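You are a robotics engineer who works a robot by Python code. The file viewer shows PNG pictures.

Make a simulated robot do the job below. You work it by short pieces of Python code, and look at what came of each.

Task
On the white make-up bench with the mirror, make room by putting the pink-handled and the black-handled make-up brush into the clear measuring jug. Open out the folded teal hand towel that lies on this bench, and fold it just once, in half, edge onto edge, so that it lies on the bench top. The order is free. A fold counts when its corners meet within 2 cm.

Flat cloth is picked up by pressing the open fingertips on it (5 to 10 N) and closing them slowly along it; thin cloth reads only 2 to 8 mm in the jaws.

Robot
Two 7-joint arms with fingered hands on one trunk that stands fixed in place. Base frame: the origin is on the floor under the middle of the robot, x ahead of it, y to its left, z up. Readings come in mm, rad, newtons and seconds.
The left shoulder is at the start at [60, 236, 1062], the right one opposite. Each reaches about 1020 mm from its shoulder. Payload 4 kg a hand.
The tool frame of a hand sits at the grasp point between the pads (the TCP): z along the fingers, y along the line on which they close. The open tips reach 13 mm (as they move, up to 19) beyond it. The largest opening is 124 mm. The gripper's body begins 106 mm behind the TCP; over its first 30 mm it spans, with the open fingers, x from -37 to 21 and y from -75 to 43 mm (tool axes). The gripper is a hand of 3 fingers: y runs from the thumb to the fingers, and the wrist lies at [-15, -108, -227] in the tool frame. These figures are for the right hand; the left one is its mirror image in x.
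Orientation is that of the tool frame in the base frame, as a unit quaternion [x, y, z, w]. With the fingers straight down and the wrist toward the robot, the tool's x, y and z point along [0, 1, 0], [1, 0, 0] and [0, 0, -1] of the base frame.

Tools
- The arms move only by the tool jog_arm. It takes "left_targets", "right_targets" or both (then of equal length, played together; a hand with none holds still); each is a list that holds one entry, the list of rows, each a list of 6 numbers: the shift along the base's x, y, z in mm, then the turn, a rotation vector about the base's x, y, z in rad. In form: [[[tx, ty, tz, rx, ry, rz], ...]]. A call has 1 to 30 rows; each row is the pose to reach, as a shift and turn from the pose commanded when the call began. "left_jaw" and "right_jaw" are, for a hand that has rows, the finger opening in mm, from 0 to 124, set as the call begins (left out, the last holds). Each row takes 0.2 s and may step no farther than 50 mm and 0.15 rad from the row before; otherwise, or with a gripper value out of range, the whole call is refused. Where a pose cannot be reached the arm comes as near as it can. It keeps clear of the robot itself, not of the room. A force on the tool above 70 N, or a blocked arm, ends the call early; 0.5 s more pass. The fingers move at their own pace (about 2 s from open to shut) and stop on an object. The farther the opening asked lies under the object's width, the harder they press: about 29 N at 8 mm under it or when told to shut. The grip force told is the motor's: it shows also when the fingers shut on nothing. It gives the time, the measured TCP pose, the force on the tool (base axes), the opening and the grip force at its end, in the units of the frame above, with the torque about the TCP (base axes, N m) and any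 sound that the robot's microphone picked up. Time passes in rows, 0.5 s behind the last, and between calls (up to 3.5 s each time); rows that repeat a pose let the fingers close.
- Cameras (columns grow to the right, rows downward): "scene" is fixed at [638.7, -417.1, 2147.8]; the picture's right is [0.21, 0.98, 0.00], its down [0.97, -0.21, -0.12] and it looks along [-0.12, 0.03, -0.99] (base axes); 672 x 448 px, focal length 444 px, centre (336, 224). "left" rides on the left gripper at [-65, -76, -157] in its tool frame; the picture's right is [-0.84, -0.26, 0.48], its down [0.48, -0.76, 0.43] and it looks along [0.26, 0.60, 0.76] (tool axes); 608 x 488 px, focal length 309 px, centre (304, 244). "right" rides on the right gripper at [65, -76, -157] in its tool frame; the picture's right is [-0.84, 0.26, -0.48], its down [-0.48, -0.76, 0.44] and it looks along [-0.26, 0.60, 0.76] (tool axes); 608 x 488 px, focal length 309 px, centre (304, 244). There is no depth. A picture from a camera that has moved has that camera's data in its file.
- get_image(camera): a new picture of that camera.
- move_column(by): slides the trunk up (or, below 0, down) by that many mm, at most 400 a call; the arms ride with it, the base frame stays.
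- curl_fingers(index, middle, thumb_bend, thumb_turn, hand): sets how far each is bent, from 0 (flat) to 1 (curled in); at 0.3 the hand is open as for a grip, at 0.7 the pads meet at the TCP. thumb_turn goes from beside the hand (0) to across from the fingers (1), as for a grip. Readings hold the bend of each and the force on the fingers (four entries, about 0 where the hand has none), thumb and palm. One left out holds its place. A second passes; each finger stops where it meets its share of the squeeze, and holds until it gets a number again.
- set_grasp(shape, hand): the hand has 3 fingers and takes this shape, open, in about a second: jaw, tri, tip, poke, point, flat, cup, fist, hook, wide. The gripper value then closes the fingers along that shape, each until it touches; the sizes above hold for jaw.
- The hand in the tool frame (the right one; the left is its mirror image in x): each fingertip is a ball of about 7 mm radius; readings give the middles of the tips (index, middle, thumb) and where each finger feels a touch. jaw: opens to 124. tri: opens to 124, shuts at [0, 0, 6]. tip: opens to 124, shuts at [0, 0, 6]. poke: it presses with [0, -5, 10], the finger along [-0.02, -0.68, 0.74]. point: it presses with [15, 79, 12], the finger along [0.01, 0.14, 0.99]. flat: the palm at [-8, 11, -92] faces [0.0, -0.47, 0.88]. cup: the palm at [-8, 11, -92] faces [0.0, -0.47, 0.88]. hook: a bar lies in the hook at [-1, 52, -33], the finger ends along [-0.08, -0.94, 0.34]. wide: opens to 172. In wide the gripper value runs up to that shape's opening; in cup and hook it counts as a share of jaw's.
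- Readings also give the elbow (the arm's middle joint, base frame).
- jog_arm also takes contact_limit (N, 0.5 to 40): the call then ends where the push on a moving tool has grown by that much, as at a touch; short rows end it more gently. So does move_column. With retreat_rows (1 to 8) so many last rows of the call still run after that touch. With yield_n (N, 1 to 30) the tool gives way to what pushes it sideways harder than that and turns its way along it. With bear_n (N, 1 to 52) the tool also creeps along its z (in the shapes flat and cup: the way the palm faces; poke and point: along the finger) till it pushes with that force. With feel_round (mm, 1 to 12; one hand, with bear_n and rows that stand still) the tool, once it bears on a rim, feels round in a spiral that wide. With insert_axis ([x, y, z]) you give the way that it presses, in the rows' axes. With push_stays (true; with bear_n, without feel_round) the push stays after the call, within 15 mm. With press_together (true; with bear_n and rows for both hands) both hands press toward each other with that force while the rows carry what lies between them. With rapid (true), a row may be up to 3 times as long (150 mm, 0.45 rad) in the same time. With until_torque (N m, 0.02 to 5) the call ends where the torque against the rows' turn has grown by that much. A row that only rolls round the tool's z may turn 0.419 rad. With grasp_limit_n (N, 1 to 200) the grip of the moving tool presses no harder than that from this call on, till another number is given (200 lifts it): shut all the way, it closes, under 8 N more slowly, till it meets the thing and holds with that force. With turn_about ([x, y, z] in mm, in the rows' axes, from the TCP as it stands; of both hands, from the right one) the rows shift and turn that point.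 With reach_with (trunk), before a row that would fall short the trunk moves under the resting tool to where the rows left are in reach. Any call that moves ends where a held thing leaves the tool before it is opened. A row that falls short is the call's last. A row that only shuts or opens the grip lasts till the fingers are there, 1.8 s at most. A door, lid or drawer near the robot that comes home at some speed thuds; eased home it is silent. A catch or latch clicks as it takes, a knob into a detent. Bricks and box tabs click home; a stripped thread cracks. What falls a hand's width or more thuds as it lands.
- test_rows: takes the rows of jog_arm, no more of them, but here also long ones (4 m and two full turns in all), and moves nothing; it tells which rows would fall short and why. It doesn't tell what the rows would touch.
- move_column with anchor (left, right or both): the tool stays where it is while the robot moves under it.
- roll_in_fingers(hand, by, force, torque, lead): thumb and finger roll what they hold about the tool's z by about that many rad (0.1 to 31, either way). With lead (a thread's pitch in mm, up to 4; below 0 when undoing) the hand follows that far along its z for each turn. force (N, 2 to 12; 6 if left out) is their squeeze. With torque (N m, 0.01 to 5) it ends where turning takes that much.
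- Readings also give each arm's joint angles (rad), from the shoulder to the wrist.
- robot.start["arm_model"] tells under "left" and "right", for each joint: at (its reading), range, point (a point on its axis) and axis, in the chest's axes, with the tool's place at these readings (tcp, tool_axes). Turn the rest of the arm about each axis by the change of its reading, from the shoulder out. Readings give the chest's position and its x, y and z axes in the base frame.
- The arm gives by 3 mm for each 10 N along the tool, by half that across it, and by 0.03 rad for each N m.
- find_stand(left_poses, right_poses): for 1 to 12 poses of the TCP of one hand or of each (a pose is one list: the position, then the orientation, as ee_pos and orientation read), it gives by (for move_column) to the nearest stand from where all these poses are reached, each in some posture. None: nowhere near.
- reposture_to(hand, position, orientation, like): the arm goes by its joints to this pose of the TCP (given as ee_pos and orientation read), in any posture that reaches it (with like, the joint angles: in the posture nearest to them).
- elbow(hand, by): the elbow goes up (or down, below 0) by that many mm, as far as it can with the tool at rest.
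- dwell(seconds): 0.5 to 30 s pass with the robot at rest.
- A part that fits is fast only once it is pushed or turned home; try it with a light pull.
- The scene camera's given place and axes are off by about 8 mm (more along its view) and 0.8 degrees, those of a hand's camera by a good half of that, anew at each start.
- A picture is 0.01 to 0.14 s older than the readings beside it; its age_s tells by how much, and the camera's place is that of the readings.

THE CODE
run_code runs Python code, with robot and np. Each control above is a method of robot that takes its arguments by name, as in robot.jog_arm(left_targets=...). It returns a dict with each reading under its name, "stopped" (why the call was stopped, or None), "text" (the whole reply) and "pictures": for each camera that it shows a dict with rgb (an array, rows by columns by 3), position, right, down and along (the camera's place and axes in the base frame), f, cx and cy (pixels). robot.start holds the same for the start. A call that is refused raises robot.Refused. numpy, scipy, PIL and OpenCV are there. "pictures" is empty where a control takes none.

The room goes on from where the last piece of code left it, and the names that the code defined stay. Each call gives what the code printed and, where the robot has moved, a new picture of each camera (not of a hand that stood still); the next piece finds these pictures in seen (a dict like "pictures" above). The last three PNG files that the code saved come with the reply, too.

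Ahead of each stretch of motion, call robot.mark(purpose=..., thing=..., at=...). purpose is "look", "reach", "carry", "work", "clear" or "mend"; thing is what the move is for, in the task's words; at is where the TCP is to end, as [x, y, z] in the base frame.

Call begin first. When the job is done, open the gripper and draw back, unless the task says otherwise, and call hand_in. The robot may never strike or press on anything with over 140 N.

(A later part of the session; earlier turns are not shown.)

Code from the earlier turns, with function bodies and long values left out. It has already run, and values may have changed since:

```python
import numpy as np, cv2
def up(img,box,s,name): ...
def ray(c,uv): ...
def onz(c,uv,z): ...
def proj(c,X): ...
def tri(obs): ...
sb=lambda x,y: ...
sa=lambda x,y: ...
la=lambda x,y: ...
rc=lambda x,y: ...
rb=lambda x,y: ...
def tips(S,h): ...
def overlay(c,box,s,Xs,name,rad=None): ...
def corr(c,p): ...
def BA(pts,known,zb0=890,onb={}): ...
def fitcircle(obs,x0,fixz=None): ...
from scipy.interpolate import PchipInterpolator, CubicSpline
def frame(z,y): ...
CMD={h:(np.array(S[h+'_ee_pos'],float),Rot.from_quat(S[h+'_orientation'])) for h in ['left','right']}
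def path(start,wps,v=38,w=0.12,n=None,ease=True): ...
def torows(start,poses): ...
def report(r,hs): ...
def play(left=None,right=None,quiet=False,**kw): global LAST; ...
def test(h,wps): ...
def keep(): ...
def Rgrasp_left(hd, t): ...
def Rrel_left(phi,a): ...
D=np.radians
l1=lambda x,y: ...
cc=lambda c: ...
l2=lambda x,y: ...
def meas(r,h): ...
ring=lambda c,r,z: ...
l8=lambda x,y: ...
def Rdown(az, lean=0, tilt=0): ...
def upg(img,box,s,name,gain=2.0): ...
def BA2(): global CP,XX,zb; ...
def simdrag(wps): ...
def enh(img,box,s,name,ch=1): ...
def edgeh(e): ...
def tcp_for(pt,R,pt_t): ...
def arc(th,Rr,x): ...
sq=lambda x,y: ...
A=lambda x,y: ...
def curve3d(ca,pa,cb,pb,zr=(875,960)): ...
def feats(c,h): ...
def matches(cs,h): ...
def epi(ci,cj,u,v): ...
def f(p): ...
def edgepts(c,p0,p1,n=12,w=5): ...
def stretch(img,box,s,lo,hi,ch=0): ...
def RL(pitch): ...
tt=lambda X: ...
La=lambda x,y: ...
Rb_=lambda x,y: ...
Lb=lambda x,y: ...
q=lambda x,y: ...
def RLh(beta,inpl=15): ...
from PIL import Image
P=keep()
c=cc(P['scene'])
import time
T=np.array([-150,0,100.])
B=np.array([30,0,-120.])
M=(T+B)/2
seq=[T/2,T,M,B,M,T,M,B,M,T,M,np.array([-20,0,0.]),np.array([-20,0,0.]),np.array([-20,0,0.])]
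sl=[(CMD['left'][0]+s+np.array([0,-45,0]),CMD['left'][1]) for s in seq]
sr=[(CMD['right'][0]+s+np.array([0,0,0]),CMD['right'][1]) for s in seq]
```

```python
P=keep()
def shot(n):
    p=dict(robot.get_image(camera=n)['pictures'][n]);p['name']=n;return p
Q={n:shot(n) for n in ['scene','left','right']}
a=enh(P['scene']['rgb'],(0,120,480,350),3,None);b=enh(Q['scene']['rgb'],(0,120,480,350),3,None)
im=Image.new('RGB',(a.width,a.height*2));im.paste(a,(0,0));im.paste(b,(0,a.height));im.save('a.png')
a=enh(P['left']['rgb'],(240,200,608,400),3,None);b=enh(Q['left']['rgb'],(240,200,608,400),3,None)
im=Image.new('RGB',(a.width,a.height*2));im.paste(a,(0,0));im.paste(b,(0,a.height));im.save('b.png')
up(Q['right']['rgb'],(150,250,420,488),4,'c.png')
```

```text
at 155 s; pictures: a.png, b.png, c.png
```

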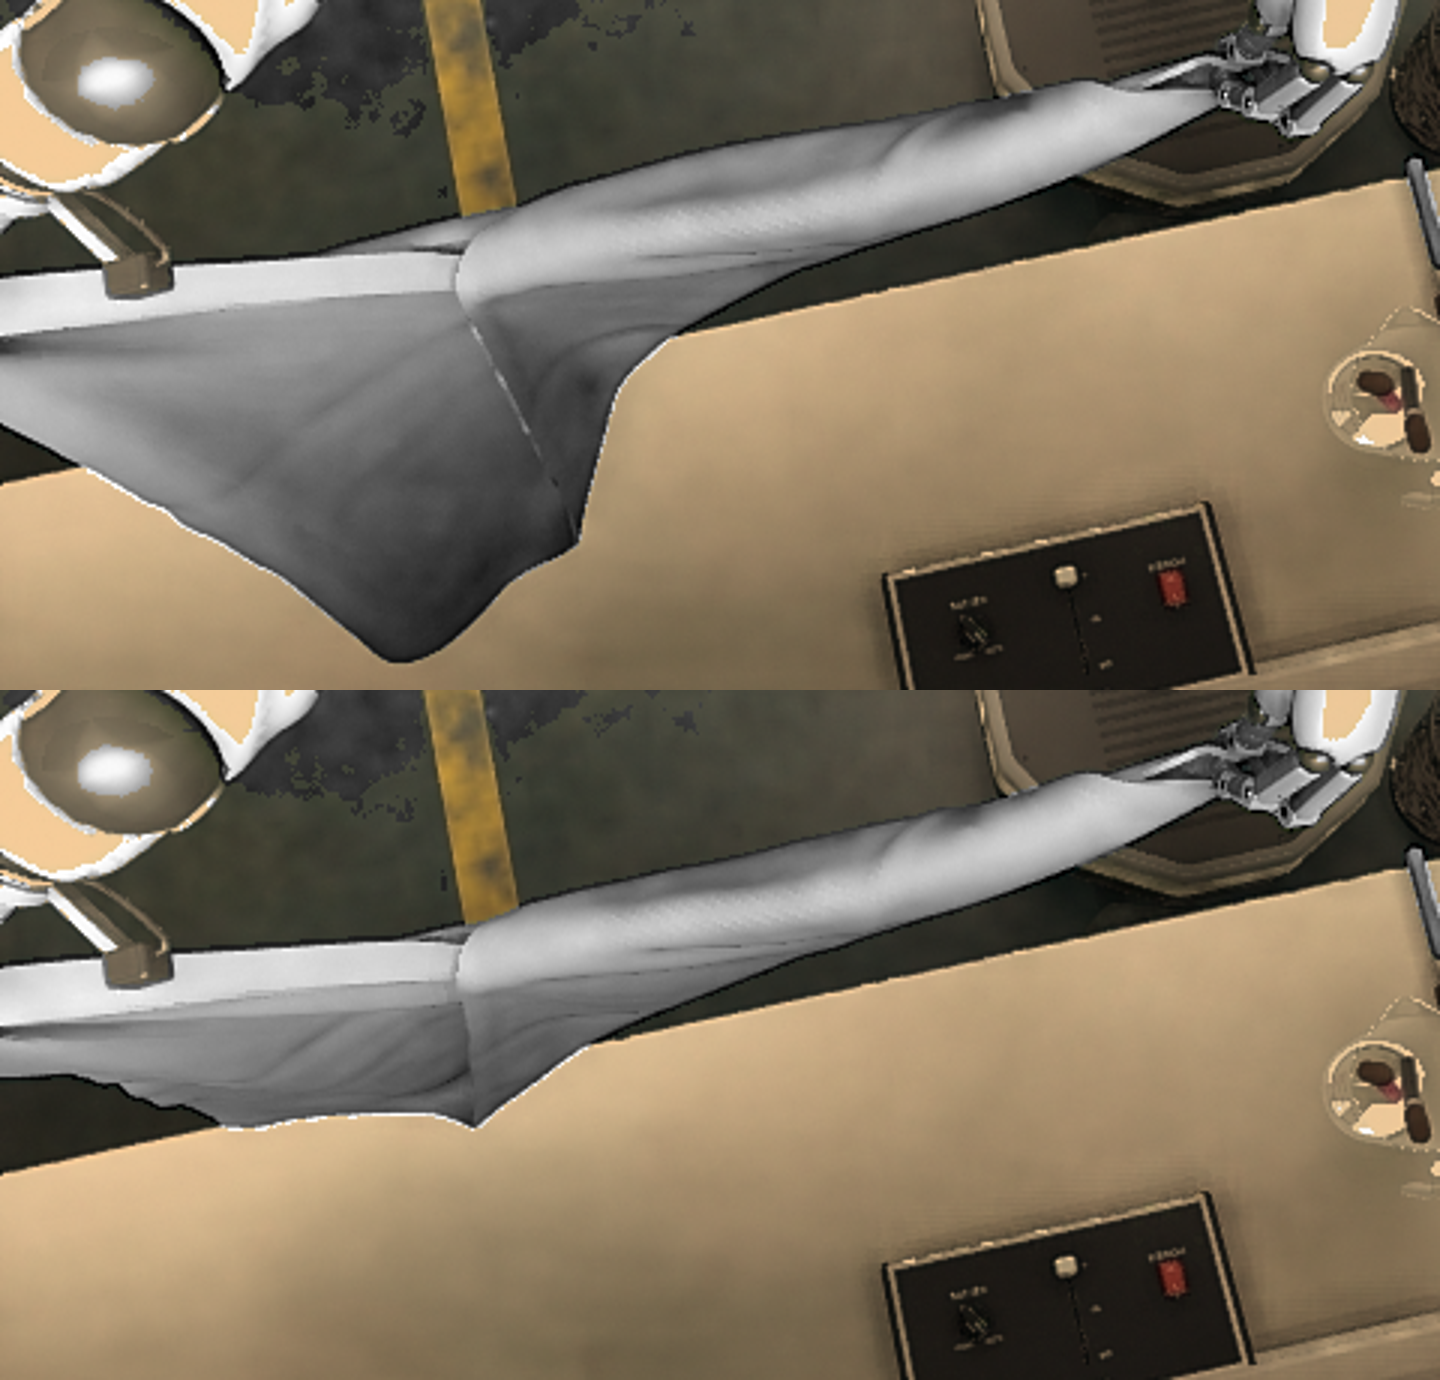

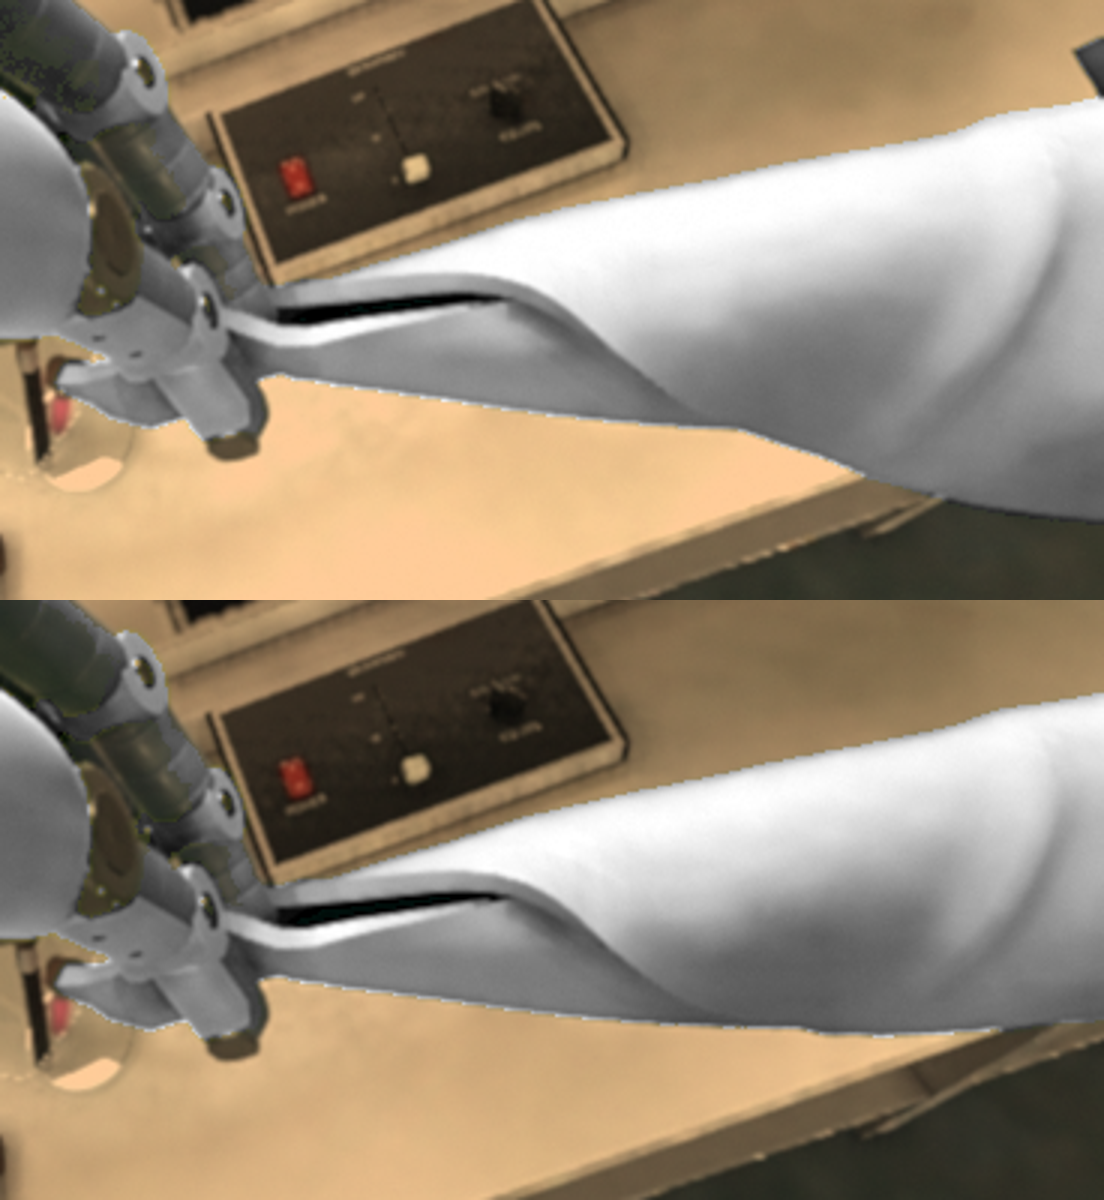

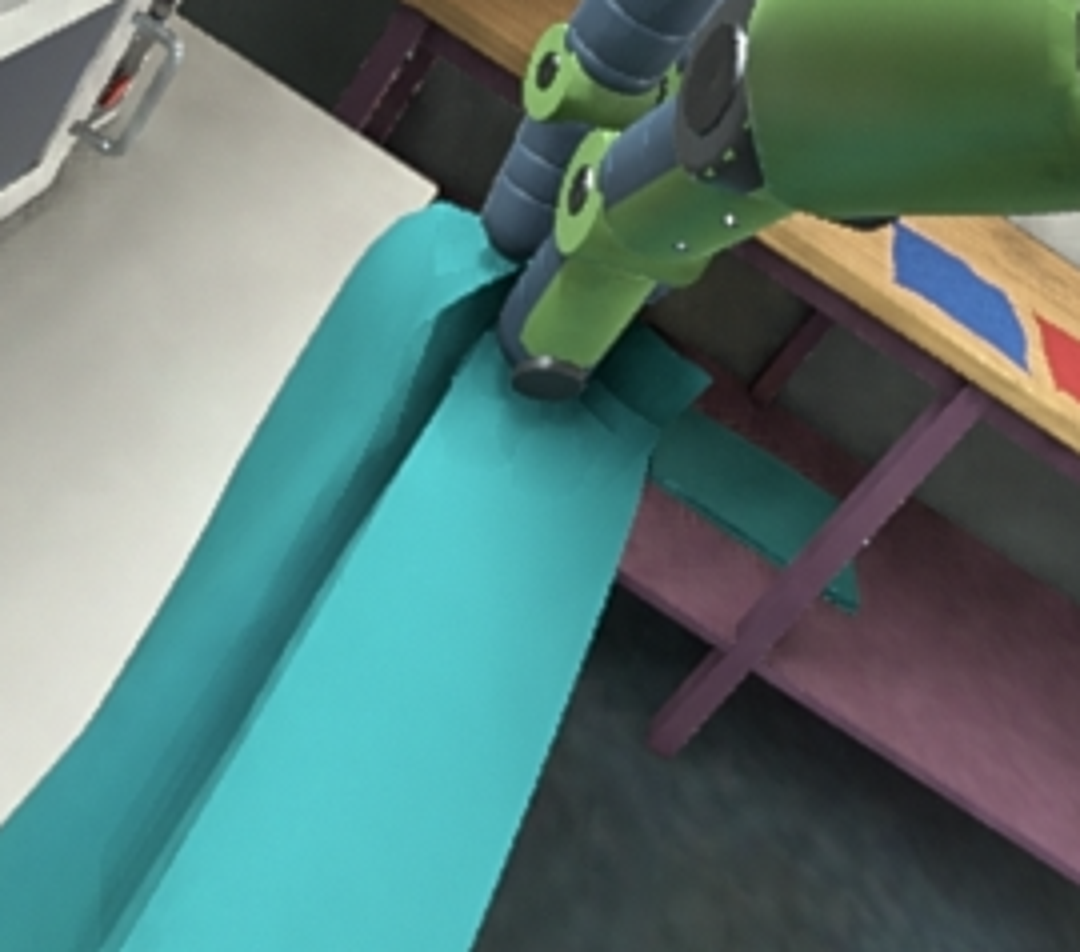

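```python
from scipy.spatial import cKDTree
import copy
class Cloth:
    def __init__(s,NU=51,NV=29,L=880,W=500,Lb=28,mu=0.8,mub=0.45,dt=5e-4,damp=1.2):
        s.NU,s.NV=NU,NV;s.hu=L/(NU-1);s.hv=W/(NV-1);s.d=0.92*s.hu;s.Lb=Lb;s.mu=mu;s.mub=mub;s.dt=dt;s.damp=damp
        s.w=np.ones((NU,NV),np.float32);s.t=0;s.k=0;s.pairs=None
        s.x=np.zeros((3,NU,NV),np.float32);s.v=s.x.copy();s.pins={}
        dd=np.hypot(s.hu,s.hv);S=slice;s.cons=[]
        for o in (0,1):
            s.cons.append(((S(o,NU-1,2),S(None)),(S(o+1,NU,2),S(None)),s.hu,1.))
        for o in (0,1):
            s.cons.append(((S(None),S(o,NV-1,2)),(S(None),S(o+1,NV,2)),s.hv,1.))
        for o in (0,1):
            s.cons.append(((S(o,NU-1,2),S(0,NV-1)),(S(o+1,NU,2),S(1,NV)),dd,.15))
            s.cons.append(((S(o,NU-1,2),S(1,NV)),(S(o+1,NU,2),S(0,NV-1)),dd,.15))
    def step(s,pins):
        x=s.x;dt=s.dt;a=np.zeros_like(x);kb=9810*s.Lb**3/s.hu**4
        c=(x[:,2:]-2*x[:,1:-1]+x[:,:-2])*kb+(s.v[:,2:]-2*s.v[:,1:-1]+s.v[:,:-2])*15;a[:,2:]-=c;a[:,1:-1]+=2*c;a[:,:-2]-=c
        c=(x[:,:,2:]-2*x[:,:,1:-1]+x[:,:,:-2])*kb+(s.v[:,:,2:]-2*s.v[:,:,1:-1]+s.v[:,:,:-2])*15;a[:,:,2:]-=c;a[:,:,1:-1]+=2*c;a[:,:,:-2]-=c
        c=(x[:,1:,1:]-x[:,1:,:-1]-x[:,:-1,1:]+x[:,:-1,:-1])*kb*2;a[:,1:,1:]-=c;a[:,1:,:-1]+=c;a[:,:-1,1:]+=c;a[:,:-1,:-1]-=c
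        a[2]-=9810
        s.v=s.v*(1-s.damp*dt)+a*dt;x0=x;x=x+s.v*dt
        def pin():
            for (i,j),p in pins.items(): x[:,i,j]=p
        pin()
        for A,B,l,k in s.cons:
            A=(slice(None),)+A;B=(slice(None),)+B
            d=x[B]-x[A];n=np.sqrt((d*d).sum(0));d*=(0.5*k*(1-l/n));x[A]+=d;x[B]-=d
            if k==1: pin()
        X=x.reshape(3,-1);X0=x0.reshape(3,-1);N=X.shape[1]
        if s.k%12==0:
            p=cKDTree(X.T).query_pairs(s.d+3,output_type='ndarray');i,j=p[:,0],p[:,1]
            m=(np.abs(i//s.NV-j//s.NV)>1)|(np.abs(i%s.NV-j%s.NV)>1);s.pairs=(i[m],j[m])
        i,j=s.pairs
        if len(i):
            d=X[:,j]-X[:,i];n=np.sqrt((d*d).sum(0))+1e-6;m=n<s.d
            if m.any():
                i=i[m];j=j[m];n=n[m];d=d[:,m]/n;pen=np.minimum(s.d-n,0.5)*0.5
                rel=(X[:,j]-X0[:,j])-(X[:,i]-X0[:,i]);rel-=d*(rel*d).sum(0);rn=np.sqrt((rel*rel).sum(0))+1e-9
                c=0.5*(d*pen-rel*np.minimum(0.5,s.mu*pen/rn))
                for q in range(3): X[q]+=np.bincount(j,c[q],N)-np.bincount(i,c[q],N)
        pz=884-X[2];px=X[0]-447;m=(pz>0)&(px>0)&(pz<60)
        if m.any():
            top=m&(pz<=px);fr=m&(pz>px)
            X[0,fr]=447
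            rel=X[:2,top]-X0[:2,top];rn=np.sqrt((rel*rel).sum(0))+1e-9
            X[:2,top]-=rel*np.minimum(1,s.mub*pz[top]/rn);X[2,top]=884
        pin()
        s.v=(x-x0)/dt;s.x=x;s.t+=dt;s.k+=1
    def run(s,T,pf):
        n=int(T/s.dt)
        for k in range(n): s.step(pf((k+1)*s.dt))
def render(cl,az=200,el=15,size=(360,400),cen=(420,-560,1150),sc=0.33):
    import cv2
    f=-np.array([np.cos(D(el))*np.cos(D(az)),np.cos(D(el))*np.sin(D(az)),np.sin(D(el))]);rt=np.cross(f,[0,0,1]);rt/=np.linalg.norm(rt);u=np.cross(rt,f)
    im=np.full((size[1],size[0],3),245,np.uint8);pr=lambda P:np.stack([size[0]/2+sc*(P-cen)@rt,size[1]/2-sc*(P-cen)@u],-1)
    cv2.polylines(im,[pr(np.array([[450,150,881],[450,-1300,881],[850,-1300,881],[850,150,881.]])).astype(np.int32)],True,(120,120,120))
    X=cl.x.transpose(1,2,0).astype(float);Qd=np.stack([X[:-1,:-1],X[1:,:-1],X[1:,1:],X[:-1,1:]],2)
    n=np.cross(Qd[:,:,2]-Qd[:,:,0],Qd[:,:,3]-Qd[:,:,1]);n/=np.linalg.norm(n,axis=2,keepdims=True)
    dep=Qd.mean(2)@f;uv=(pr(Qd)*8).astype(np.int32);nf=n@f
    for k in np.argsort(-dep.ravel()):
        i,j=divmod(k,cl.NV-1);col=np.array([40,190,190]) if nf[i,j]>0 else np.array([230,170,70])
        if j==0: col=np.array([255,0,0])
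        if i==0 and j>0: col=np.array([0,0,255])
        if j==cl.NV-2: col=np.array([0,140,0])
        cv2.fillConvexPoly(im,uv[i,j],tuple(int(q) for q in col*(0.45+0.55*abs(nf[i,j]))),shift=3)
    return im
def sheet(ims,name,cols=4):
    while len(ims)%cols: ims=ims+[np.full_like(ims[0],255)]
    Image.fromarray(np.vstack([np.hstack(ims[k:k+cols]) for k in range(0,len(ims),cols)])).save(name)
def interp(ts,ps):
    f=PchipInterpolator(np.array(ts,float),np.array(ps,float));tt=np.arange(0,ts[-1]+0.002,0.0005);tab=f(np.minimum(tt,ts[-1]))
    return lambda t:tab[min(len(tab)-1,int(t/0.0005))]
cl=Cloth();U,V=np.meshgrid(np.arange(cl.NU)*cl.hu,np.arange(cl.NV)*cl.hv,indexing='ij')
cl.x[0]=450+0.02*V;cl.x[1]=-180-U;cl.x[2]=1430-V
GL=(2,1);GR=(cl.NU-3,2)
fl=interp([0,1],[cl.x[:,2,1],[450,-250,1410]]);fr=interp([0,1],[cl.x[:,-3,2],[440,-985,1410]])
f3=interp([0,0.8,1.6,2.2,3.0],[cl.x[:,0,-1],[750,-350,1200],[560,-600,1520],[330,-630,1450],[380,-660,1230]])
t0=time.time();cl.damp=3
cl.run(3.0,lambda t:{GL:fl(t),GR:fr(t),(0,cl.NV-1):f3(t)})
ims=[render(cl,200),render(cl,20)]
cl.run(1.5,lambda t:{GL:fl(9),GR:fr(9)})
ims+=[render(cl,200),render(cl,20)]
print(time.time()-t0);sheet(ims,'a.png')
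```

```text
12.205150842666626
at 155 s; pictures: a.png
```

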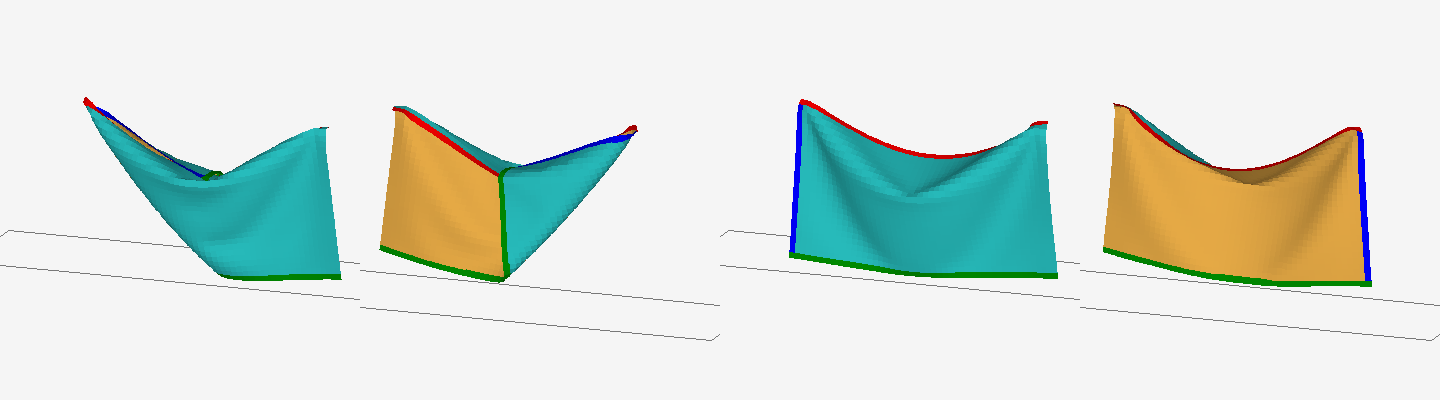

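```python
def hooked(mu=1.0,Lb=28,drop=1130):
    cl=Cloth(mu=mu,Lb=Lb);cl.x[0]=450+0.02*V;cl.x[1]=-180-U;cl.x[2]=1430-V
    fl=interp([0,1,3.2,4.2],[cl.x[:,2,1],[450,-180,1410],[450,-180,1410],[450,-250,1410]]);fr=interp([0,1],[cl.x[:,-3,2],[440,-985,1410]])
    f3=interp([0,0.8,1.6,2.2,3.0,4.2],[cl.x[:,0,-1],[750,-350,1250],[520,-480,1650],[220,-500,1500],[370,-530,drop+70],[390,-590,drop]])
    cl.damp=3
    cl.run(4.2,lambda t:{GL:fl(t),GR:fr(t),(0,cl.NV-1):f3(t)})
    ims=[render(cl,200),render(cl,20)]
    cl.run(2.0,lambda t:{GL:fl(9),GR:fr(9)})
    ims+=[render(cl,200),render(cl,20)];cl.damp=1.2
    return cl,ims
C0,ims=hooked()
sheet(ims,'a.png');print(C0.x[:,0,-1])
```

```text
[ 502.76718 -178.91847  930.2903 ]
at 155 s; pictures: a.png
```

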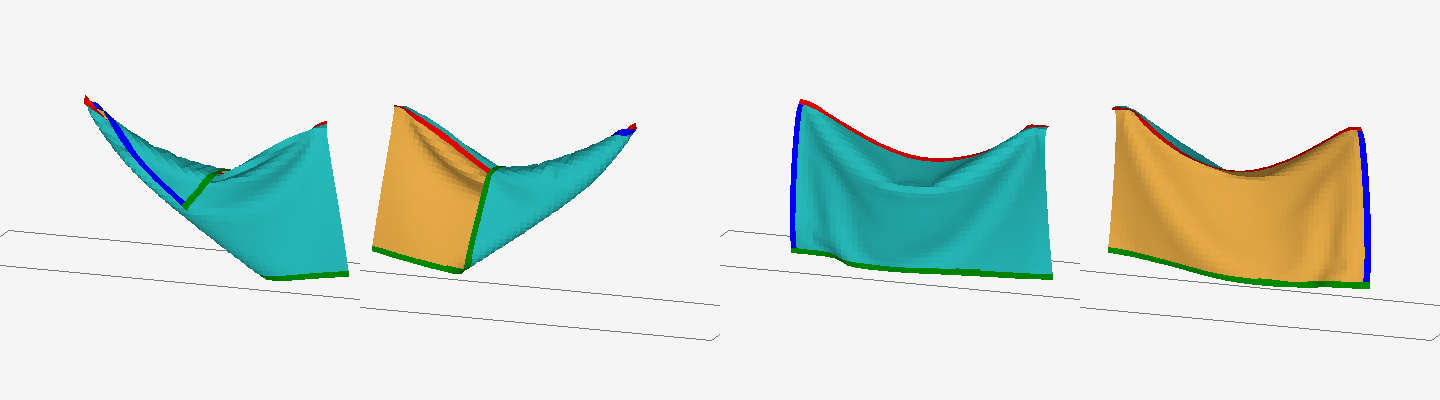

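```python
c=cc(Q['scene']);G=np.array([440,-985,1410.]);GLp=np.array([450,-250,1410.])
for nm,uv in [('L2 rest',(78.3,265.7)),('L2 swing',(133,340)),('kink rest',(158.3,265.7)),('kink swing',(192,301)),('cross',(153.3,213.3))]:
    print(nm,[(np.round(onz(c,uv,z)).astype(int).tolist(),int(np.linalg.norm(onz(c,uv,z)-G)),int(np.linalg.norm(onz(c,uv,z)-GLp))) for z in ([900,950,1000,1050,1100] if nm!='cross' else [1250,1300,1350,1400])])
up(Q['left']['rgb'],(180,0,608,200),3,'a.png')
up(P['scene']['rgb'],(60,150,300,260),6,'b.png')
enh(P['scene']['rgb'],(60,150,300,260),6,'c.png')
```

```text
L2 rest [([457, -1106, 900], 524, 996), ([464, -1078, 950], 470, 947), ([472, -1051, 1000], 416, 899), ([479, -1023, 1050], 364, 852), ([487, -995, 1100], 313, 807)]
L2 swing [([687, -991, 900], 566, 930), ([685, -968, 950], 521, 884), ([683, -945, 1000], 478, 839), ([681, -921, 1050], 438, 796), ([680, -898, 1100], 401, 754)]
kink rest [([504, -891, 900], 522, 820), ([510, -872, 950], 478, 775), ([515, -852, 1000], 437, 731), ([521, -833, 1050], 398, 689), ([527, -814, 1100], 364, 648)]
kink swing [([619, -817, 900], 565, 780), ([620, -801, 950], 527, 737), ([621, -785, 1000], 490, 694), ([622, -768, 1050], 457, 653), ([623, -752, 1100], 428, 614)]
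cross [([438, -749, 1250], 285, 523), ([450, -730, 1300], 277, 492), ([461, -711, 1350], 281, 465), ([473, -692, 1400], 294, 443)]
at 155 s; pictures: a.png, b.png, c.png
```

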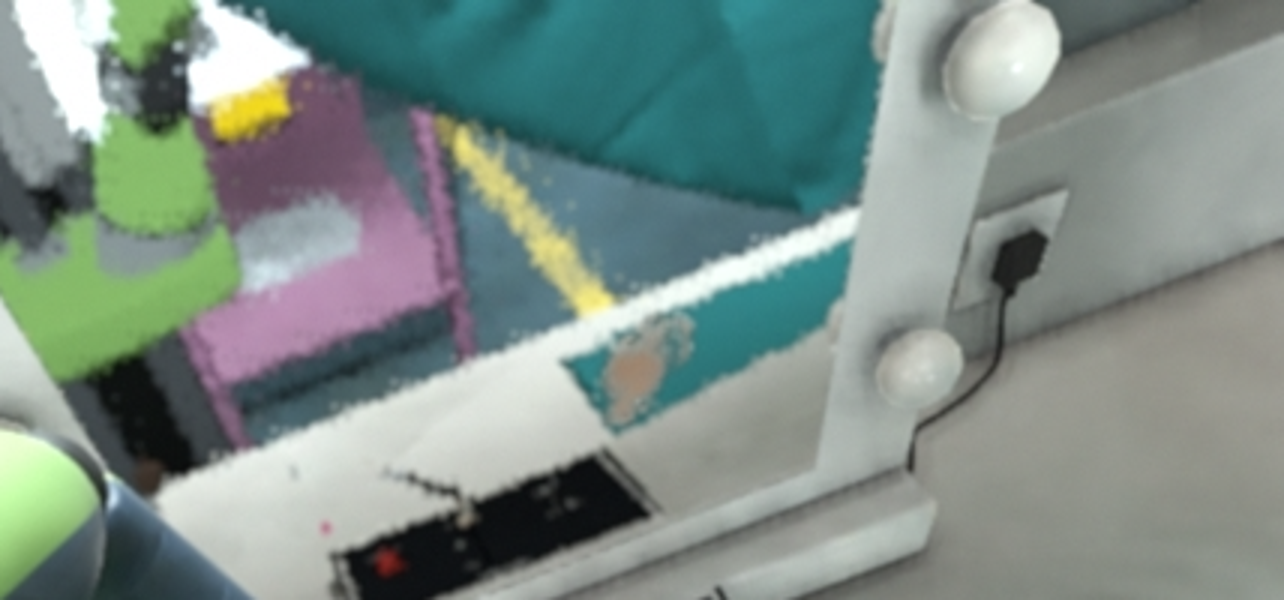

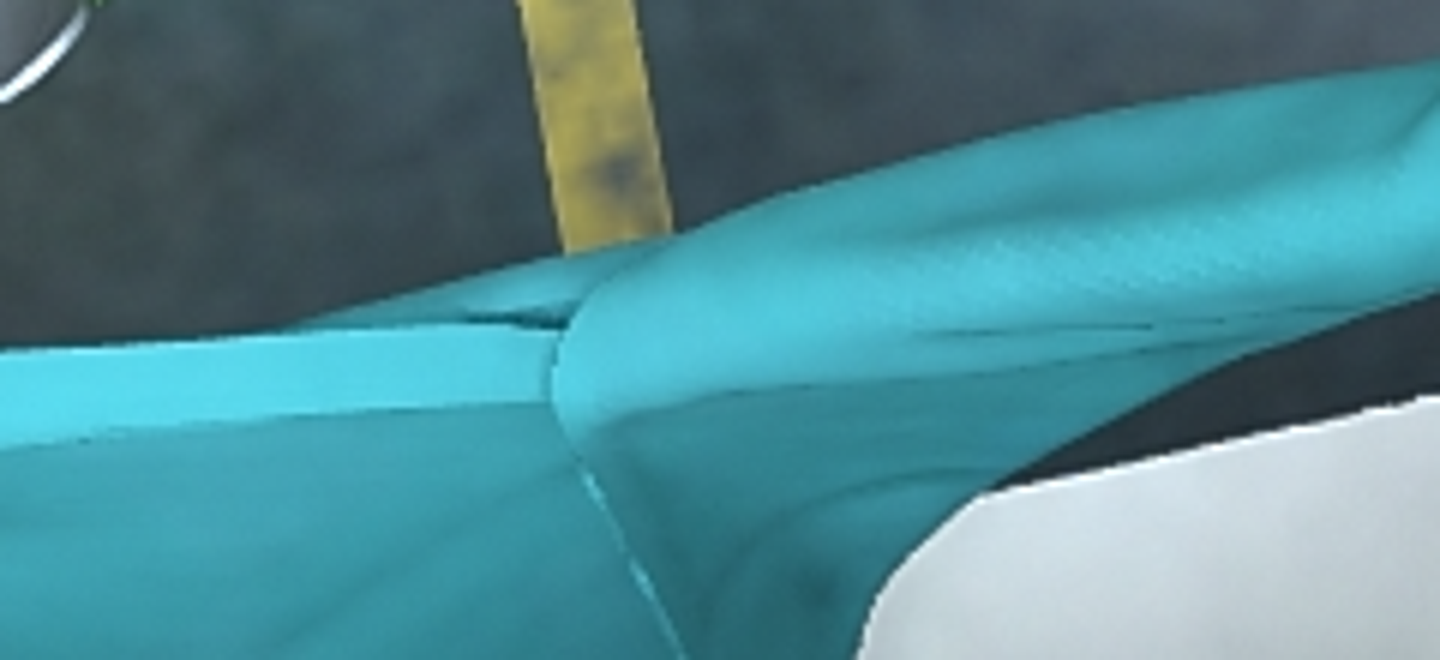

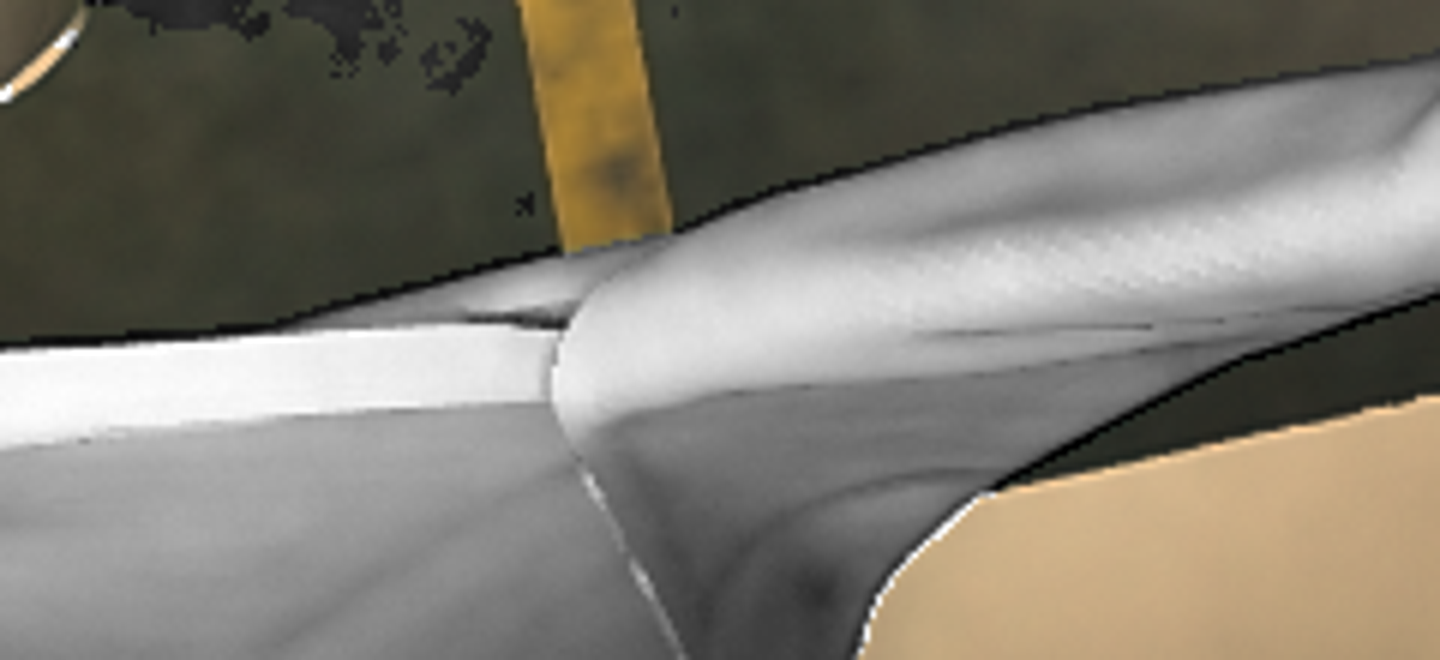

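```python
def hooked(mu=1.0,Lb=28,end=(400,-500,1000)):
    cl=Cloth(mu=0.1,Lb=Lb);cl.x[0]=450+0.02*V;cl.x[1]=-180-U;cl.x[2]=1430-V
    fl=interp([0,1,3.2,4.2],[cl.x[:,2,1],[450,-180,1410],[450,-180,1410],[450,-250,1410]]);fr=interp([0,1],[cl.x[:,-3,2],[440,-985,1410]])
    e=np.array(end,float)
    f3=interp([0,0.8,1.6,2.2,3.0,4.2],[cl.x[:,0,-1],[750,-350,1250],[520,-480,1650],[220,-500,1500],e+[-60,70,20],e])
    cl.damp=3
    cl.run(4.2,lambda t:{GL:fl(t),GR:fr(t),(0,cl.NV-1):f3(t)})
    ims=[render(cl,200),render(cl,20)];cl.mu=mu
    cl.run(2.0,lambda t:{GL:fl(9),GR:fr(9)})
    ims+=[render(cl,200),render(cl,20)];cl.damp=1.2
    return cl,ims
C0,ims=hooked(1.5)
C1,ims2=hooked(1.5,end=(400,-400,950))
sheet(ims+ims2,'a.png');print(C0.x[:,0,-1],C1.x[:,0,-1])
for cl in (C0,C1):
    b=cl.x[:,:,-1];k=np.argmax(b[2]);print('s',k*cl.hu,b[:,k],'L2',b[:,-1])
```

```text
[ 411.69476 -430.24313  993.8818 ] [ 391.6453  -339.88705  951.6548 ]
s 246.40000000000003 [ 439.08594 -652.62115 1088.3136 ] L2 [  468.78345 -1076.9481    950.1363 ]
s 299.20000000000005 [ 447.18732 -625.9596  1010.02374] L2 [  435.9355 -1070.3251   947.5021]
at 155 s; pictures: a.png
```

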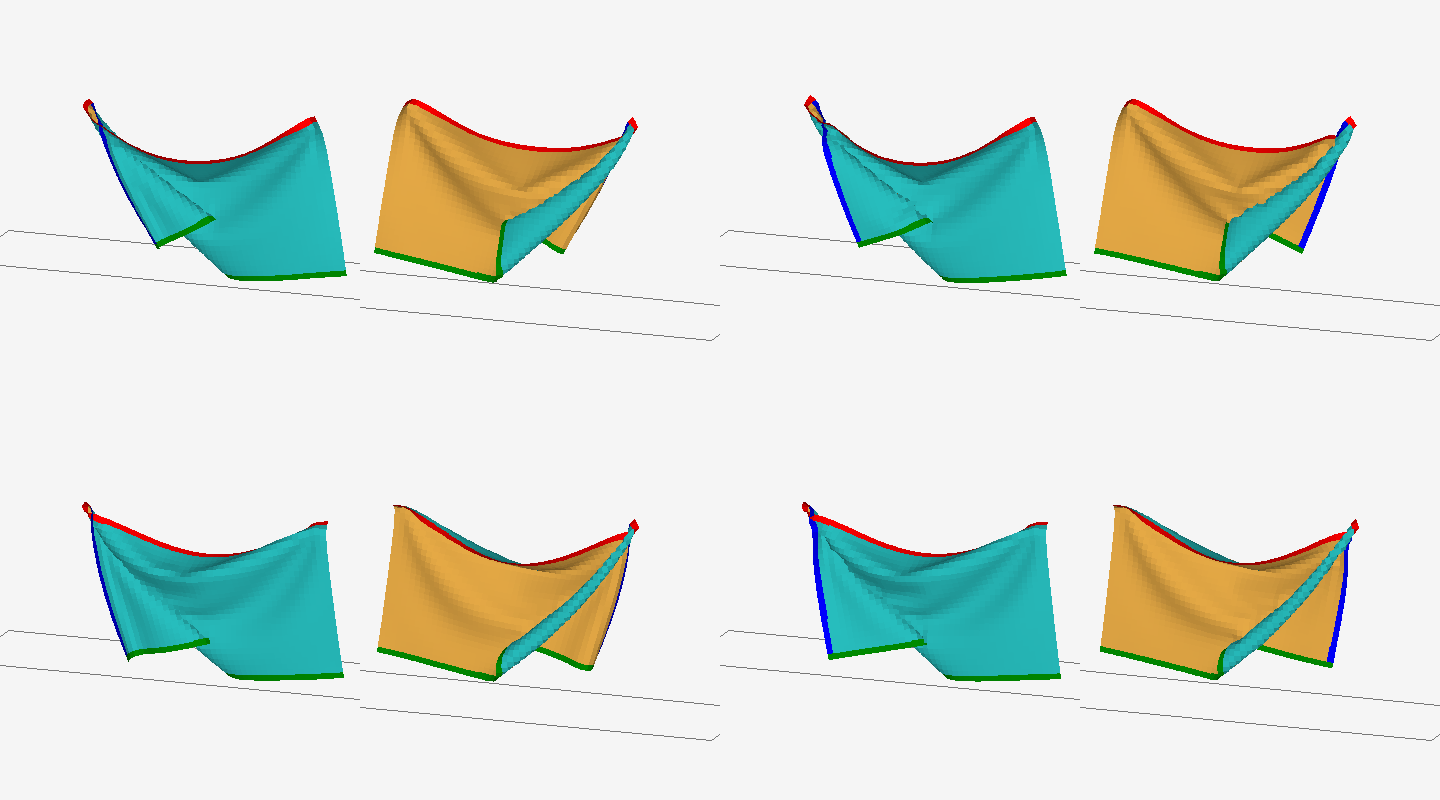

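```python
def hooked(mu=1.0,Lb=28,end=(400,-560,1030),fmax=25):
    cl=Cloth(mu=0.0,Lb=Lb);cl.x[0]=450+0.02*V;cl.x[1]=-180-U;cl.x[2]=1430-V
    fl=interp([0,1,3.2,4.2],[cl.x[:,2,1],[450,-180,1410],[450,-180,1410],[450,-235,1410]]);fr=interp([0,1],[cl.x[:,-3,2],[440,-985,1410]])
    e=np.array(end,float)
    f3=interp([0,0.8,1.6,2.2,3.0,4.2],[cl.x[:,0,-1],[750,-350,1250],[520,-480,1650],[220,-560,1500],e+[-100,0,60],e])
    cl.damp=3
    def pf(t):
        d=f3(t)-cl.x[:,0,-1];a=d*1500;n=np.linalg.norm(a);fm=9810*(fmax if t<2.4 else 8)
        if n>fm:a*=fm/n
        cl.v[:,:4,-4:]+=(a*cl.dt)[:,None,None].astype(np.float32);cl.v[:,:4,-4:]*=0.99
        return {GL:fl(t),GR:fr(t)}
    cl.run(4.2,pf)
    ims=[render(cl,200),render(cl,20)];cl.mu=mu
    cl.run(2.0,lambda t:{GL:fl(9),GR:fr(9)})
    ims+=[render(cl,200),render(cl,20)];cl.damp=1.2
    return cl,ims
C0,ims=hooked(1.5)
sheet(ims,'a.png');print(C0.x[:,0,-1])
for cl in (C0,):
    b=cl.x[:,:,-1];k=np.argmax(b[2]);print('s',k*cl.hu,b[:,k],'L2',b[:,-1])
```

```text
[ 448.94125 -179.27165  925.21234]
s 880.0000000000001 [  474.02023 -1055.8408    946.58875] L2 [  474.02023 -1055.8408    946.58875]
at 155 s; pictures: a.png
```

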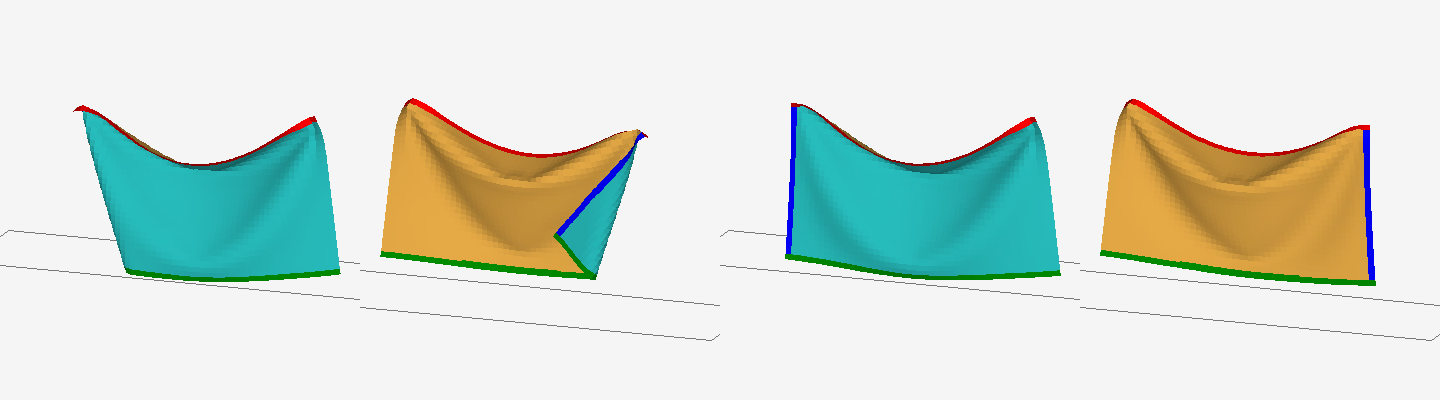

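```python
def hooked(mu=1.0,Lb=28,end=(400,-560,1030),fmax=25):
    cl=Cloth(mu=0.0,Lb=Lb);cl.x[0]=450+0.02*V;cl.x[1]=-180-U;cl.x[2]=1430-V
    fl=interp([0,1,3.2,4.2],[cl.x[:,2,1],[450,-180,1410],[450,-180,1410],[450,-235,1410]]);fr=interp([0,1],[cl.x[:,-3,2],[440,-985,1410]])
    e=np.array(end,float)
    f3=interp([0,0.8,1.6,2.2,3.0,4.2],[cl.x[:,0,-1],[750,-350,1250],[520,-480,1650],[230,-560,1450],e+[-100,0,60],e])
    cl.damp=3
    def pf(t):
        if t<2.3: return {GL:fl(t),GR:fr(t),(0,cl.NV-1):f3(t)}
        d=f3(t)-cl.x[:,0,-1];a=d*3000;n=np.linalg.norm(a);fm=9810*fmax
        if n>fm:a*=fm/n
        cl.v[:,:4,-4:]+=(a*cl.dt)[:,None,None].astype(np.float32);cl.v[:,:4,-4:]*=0.99
        return {GL:fl(t),GR:fr(t)}
    cl.run(4.2,pf)
    ims=[render(cl,200),render(cl,20)];cl.mu=mu
    cl.run(2.0,lambda t:{GL:fl(9),GR:fr(9)})
    ims+=[render(cl,200),render(cl,20)];cl.damp=1.2
    return cl,ims
C0,ims=hooked(1.5,fmax=25)
sheet(ims,'a.png');print(C0.x[:,0,-1])
for cl in (C0,):
    b=cl.x[:,:,-1];k=np.argmax(b[2]);print('s',k*cl.hu,b[:,k],'L2',b[:,-1])
```

```text
[ 464.48615 -180.25703  924.9992 ]
s 880.0000000000001 [  474.3345 -1057.3152   946.758 ] L2 [  474.3345 -1057.3152   946.758 ]
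at 155 s; pictures: a.png
```

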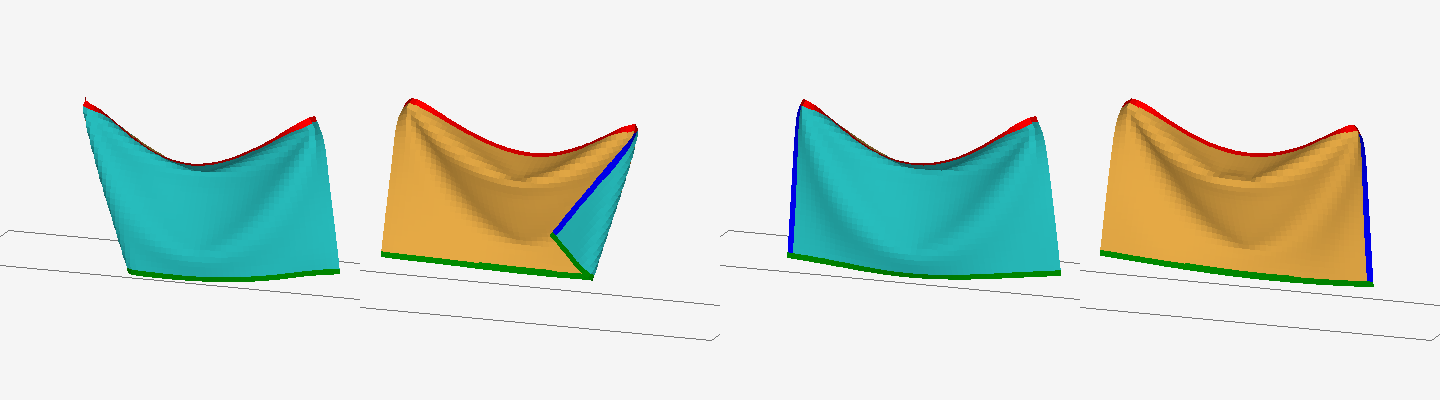

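```python
def step2(s,pins):
        x=s.x;dt=s.dt;a=np.zeros_like(x);kb=9810*s.Lb**3/s.hu**4
        c=(x[:,2:]-2*x[:,1:-1]+x[:,:-2])*kb+(s.v[:,2:]-2*s.v[:,1:-1]+s.v[:,:-2])*8;a[:,2:]-=c;a[:,1:-1]+=2*c;a[:,:-2]-=c
        c=(x[:,:,2:]-2*x[:,:,1:-1]+x[:,:,:-2])*kb+(s.v[:,:,2:]-2*s.v[:,:,1:-1]+s.v[:,:,:-2])*8;a[:,:,2:]-=c;a[:,:,1:-1]+=2*c;a[:,:,:-2]-=c
        c=(x[:,1:,1:]-x[:,1:,:-1]-x[:,:-1,1:]+x[:,:-1,:-1])*kb*2;a[:,1:,1:]-=c;a[:,1:,:-1]+=c;a[:,:-1,1:]+=c;a[:,:-1,:-1]-=c
        a[2]-=9810
        s.v=s.v*(1-s.damp*dt)+a*dt;x0=x;x=x+s.v*dt
        def pin():
            for (i,j),p in pins.items(): x[:,i,j]=p
        pin()
        for A,B,l,k in s.cons:
            A=(slice(None),)+A;B=(slice(None),)+B
            d=x[B]-x[A];n=np.sqrt((d*d).sum(0));d*=(0.5*k*(1-l/n));x[A]+=d;x[B]-=d
            if k==1: pin()
        X=x.reshape(3,-1);X0=x0.reshape(3,-1);N=X.shape[1]
        if s.k%12==0:
            p=cKDTree(X.T).query_pairs(s.d+4,output_type='ndarray');i,j=p[:,0],p[:,1]
            m=(np.abs(i//s.NV-j//s.NV)>1)|(np.abs(i%s.NV-j%s.NV)>1);s.pairs=(i[m],j[m])
        i,j=s.pairs
        if len(i):
            d=X[:,j]-X[:,i];n=np.sqrt((d*d).sum(0))+1e-6;m=n<s.d
            if m.any():
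                i=i[m];j=j[m];n=n[m];d=d[:,m]/n;pen=(s.d-n)*0.5
                rel=(X[:,j]-X0[:,j])-(X[:,i]-X0[:,i]);rel-=d*(rel*d).sum(0);rn=np.sqrt((rel*rel).sum(0))+1e-9
                c=0.5*(d*pen-rel*np.minimum(0.5,s.mu*pen/rn))
                for q in range(3): X[q]+=np.bincount(j,c[q],N)-np.bincount(i,c[q],N)
        pz=884-X[2];px=X[0]-447;m=(pz>0)&(px>0)&(pz<60)
        if m.any():
            top=m&(pz<=px);fr=m&(pz>px)
            X[0,fr]=447
            rel=X[:2,top]-X0[:2,top];rn=np.sqrt((rel*rel).sum(0))+1e-9
            X[:2,top]-=rel*np.minimum(1,s.mub*pz[top]/rn);X[2,top]=884
        pin()
        s.v=(x-x0)/dt;s.x=x;s.t+=dt;s.k+=1
Cloth.step=step2
def hooked(mu=1.0,Lb=28,end=(400,-560,1030),fmax=25):
    cl=Cloth(mu=0.0,Lb=Lb);cl.d=cl.hu;cl.x[0]=450+0.02*V;cl.x[1]=-180-U;cl.x[2]=1430-V
    fl=interp([0,1,3.2,4.2],[cl.x[:,2,1],[450,-180,1410],[450,-180,1410],[450,-225,1410]]);fr=interp([0,1],[cl.x[:,-3,2],[440,-985,1410]])
    e=np.array(end,float)
    f3=interp([0,0.8,1.6,2.2,3.0,4.2],[cl.x[:,0,-1],[750,-350,1250],[520,-480,1650],[230,-560,1450],e+[-100,0,60],e])
    cl.damp=3;ims=[]
    def pf(t):
        if int(round(t/cl.dt)) in (3200,4400,5200,6000): ims.append(render(cl,200))
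        if t<2.3: return {GL:fl(t),GR:fr(t),(0,cl.NV-1):f3(t)}
        d=f3(t)-cl.x[:,0,-1];a=d*3000;n=np.linalg.norm(a);fm=9810*fmax
        if n>fm:a*=fm/n
        cl.v[:,:4,-4:]+=(a*cl.dt)[:,None,None].astype(np.float32);cl.v[:,:4,-4:]*=0.99
        return {GL:fl(t),GR:fr(t)}
    cl.run(4.2,pf)
    ims+=[render(cl,200),render(cl,20)];cl.mu=mu
    cl.run(2.0,lambda t:{GL:fl(9),GR:fr(9)})
    ims+=[render(cl,200),render(cl,20)];cl.damp=1.2
    return cl,ims
C0,ims=hooked(1.5,fmax=25)
sheet(ims,'a.png');print(C0.x[:,0,-1])
b=C0.x[:,:,-1];k=np.argmax(b[2]);print('s',k*C0.hu,b[:,k],'L2',b[:,-1])
```

```text
[ 463.7355  -175.23978  924.3757 ]
s 880.0000000000001 [  473.36993 -1052.871     945.9669 ] L2 [  473.36993 -1052.871     945.9669 ]
at 155 s; pictures: a.png
```

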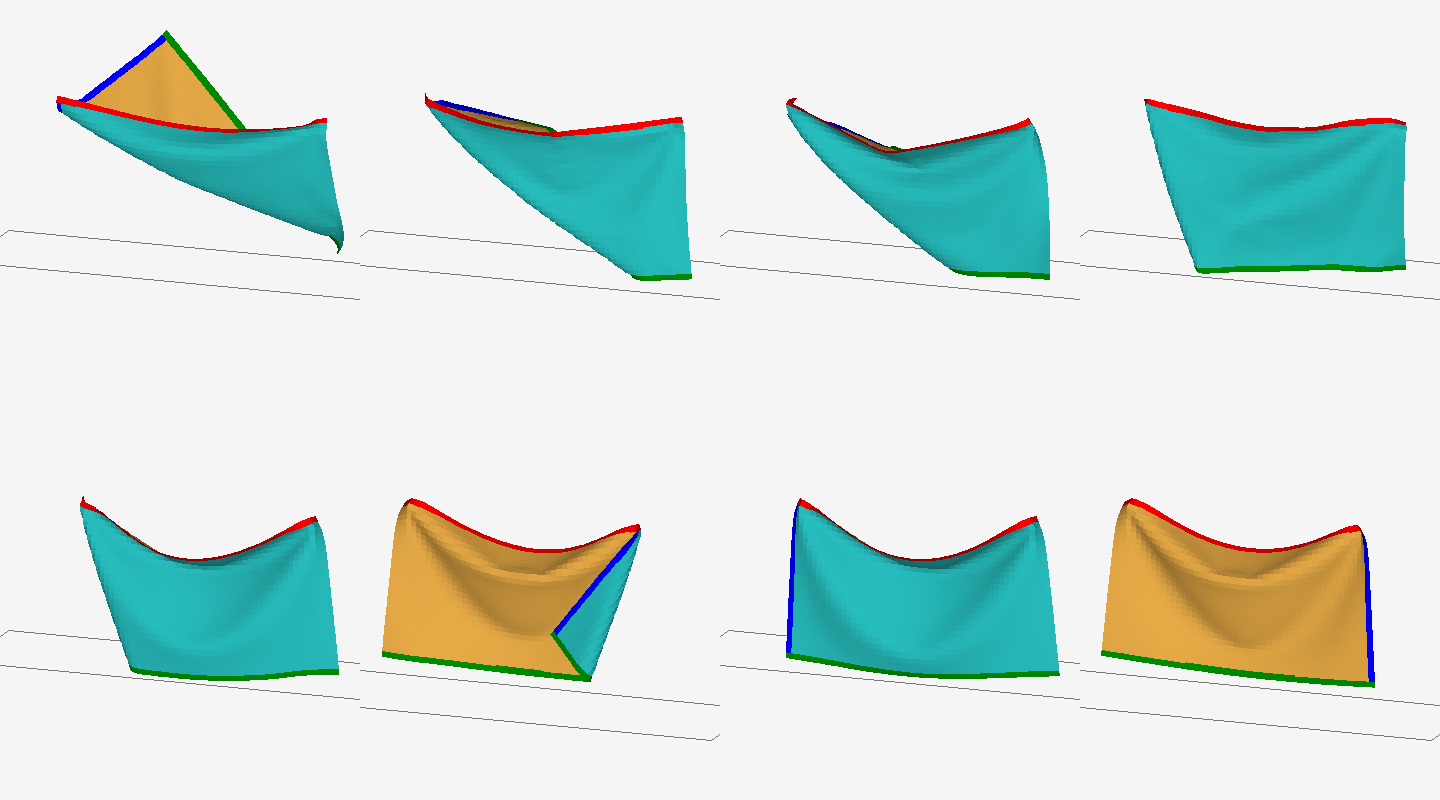

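```python
def hooked(mu=1.0,Lb=28,end=(410,-500,1060),fmax=30,sep=745):
    cl=Cloth(mu=0.0,Lb=Lb);cl.d=cl.hu;cl.x[0]=450+0.02*V;cl.x[1]=-145-U;cl.x[2]=1430-V
    x0=cl.x.copy();rope={(i,1):x0[:,i,1].copy() for i in range(2,cl.NU-2)}
    e=np.array(end,float)
    f3=interp([0,0.8,1.6,2.2,3.0,4.2],[cl.x[:,0,-1],[750,-350,1250],[520,-480,1650],[230,-560,1450],e+[-100,0,60],e])
    cl.damp=3;ims=[]
    def pf(t):
        if int(round(t/cl.dt)) in (3200,4400,5200,6000): ims.append(render(cl,200))
        if t<2.3: return {**rope,(0,cl.NV-1):f3(t)}
        d=f3(t)-cl.x[:,0,-1];a=d*3000;n=np.linalg.norm(a);fm=9810*fmax
        if n>fm:a*=fm/n
        cl.v[:,:4,-4:]+=(a*cl.dt)[:,None,None].astype(np.float32);cl.v[:,:4,-4:]*=0.99
        return rope
    cl.run(3.8,pf)
    ims+=[render(cl,200),render(cl,20)];cl.mu=mu
    fl=interp([0,1],[cl.x[:,2,1],[450,-985+sep,1410]]);fr=interp([0,1],[cl.x[:,-3,2],[440,-985,1410]])
    cl.run(2.5,lambda t:{GL:fl(t),GR:fr(t)})
    ims+=[render(cl,200),render(cl,20)];cl.damp=1.2
    return cl,ims
C0,ims=hooked(1.5)
sheet(ims,'a.png');print(C0.x[:,0,-1])
b=C0.x[:,:,-1];k=np.argmax(b[2]);print('s',k*C0.hu,b[:,k],'L2',b[:,-1])
```

```text
[ 466.62283 -188.14737  926.1283 ]
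s 880.0000000000001 [  431.07126 -1059.7017    946.4763 ] L2 [  431.07126 -1059.7017    946.4763 ]
at 155 s; pictures: a.png
```

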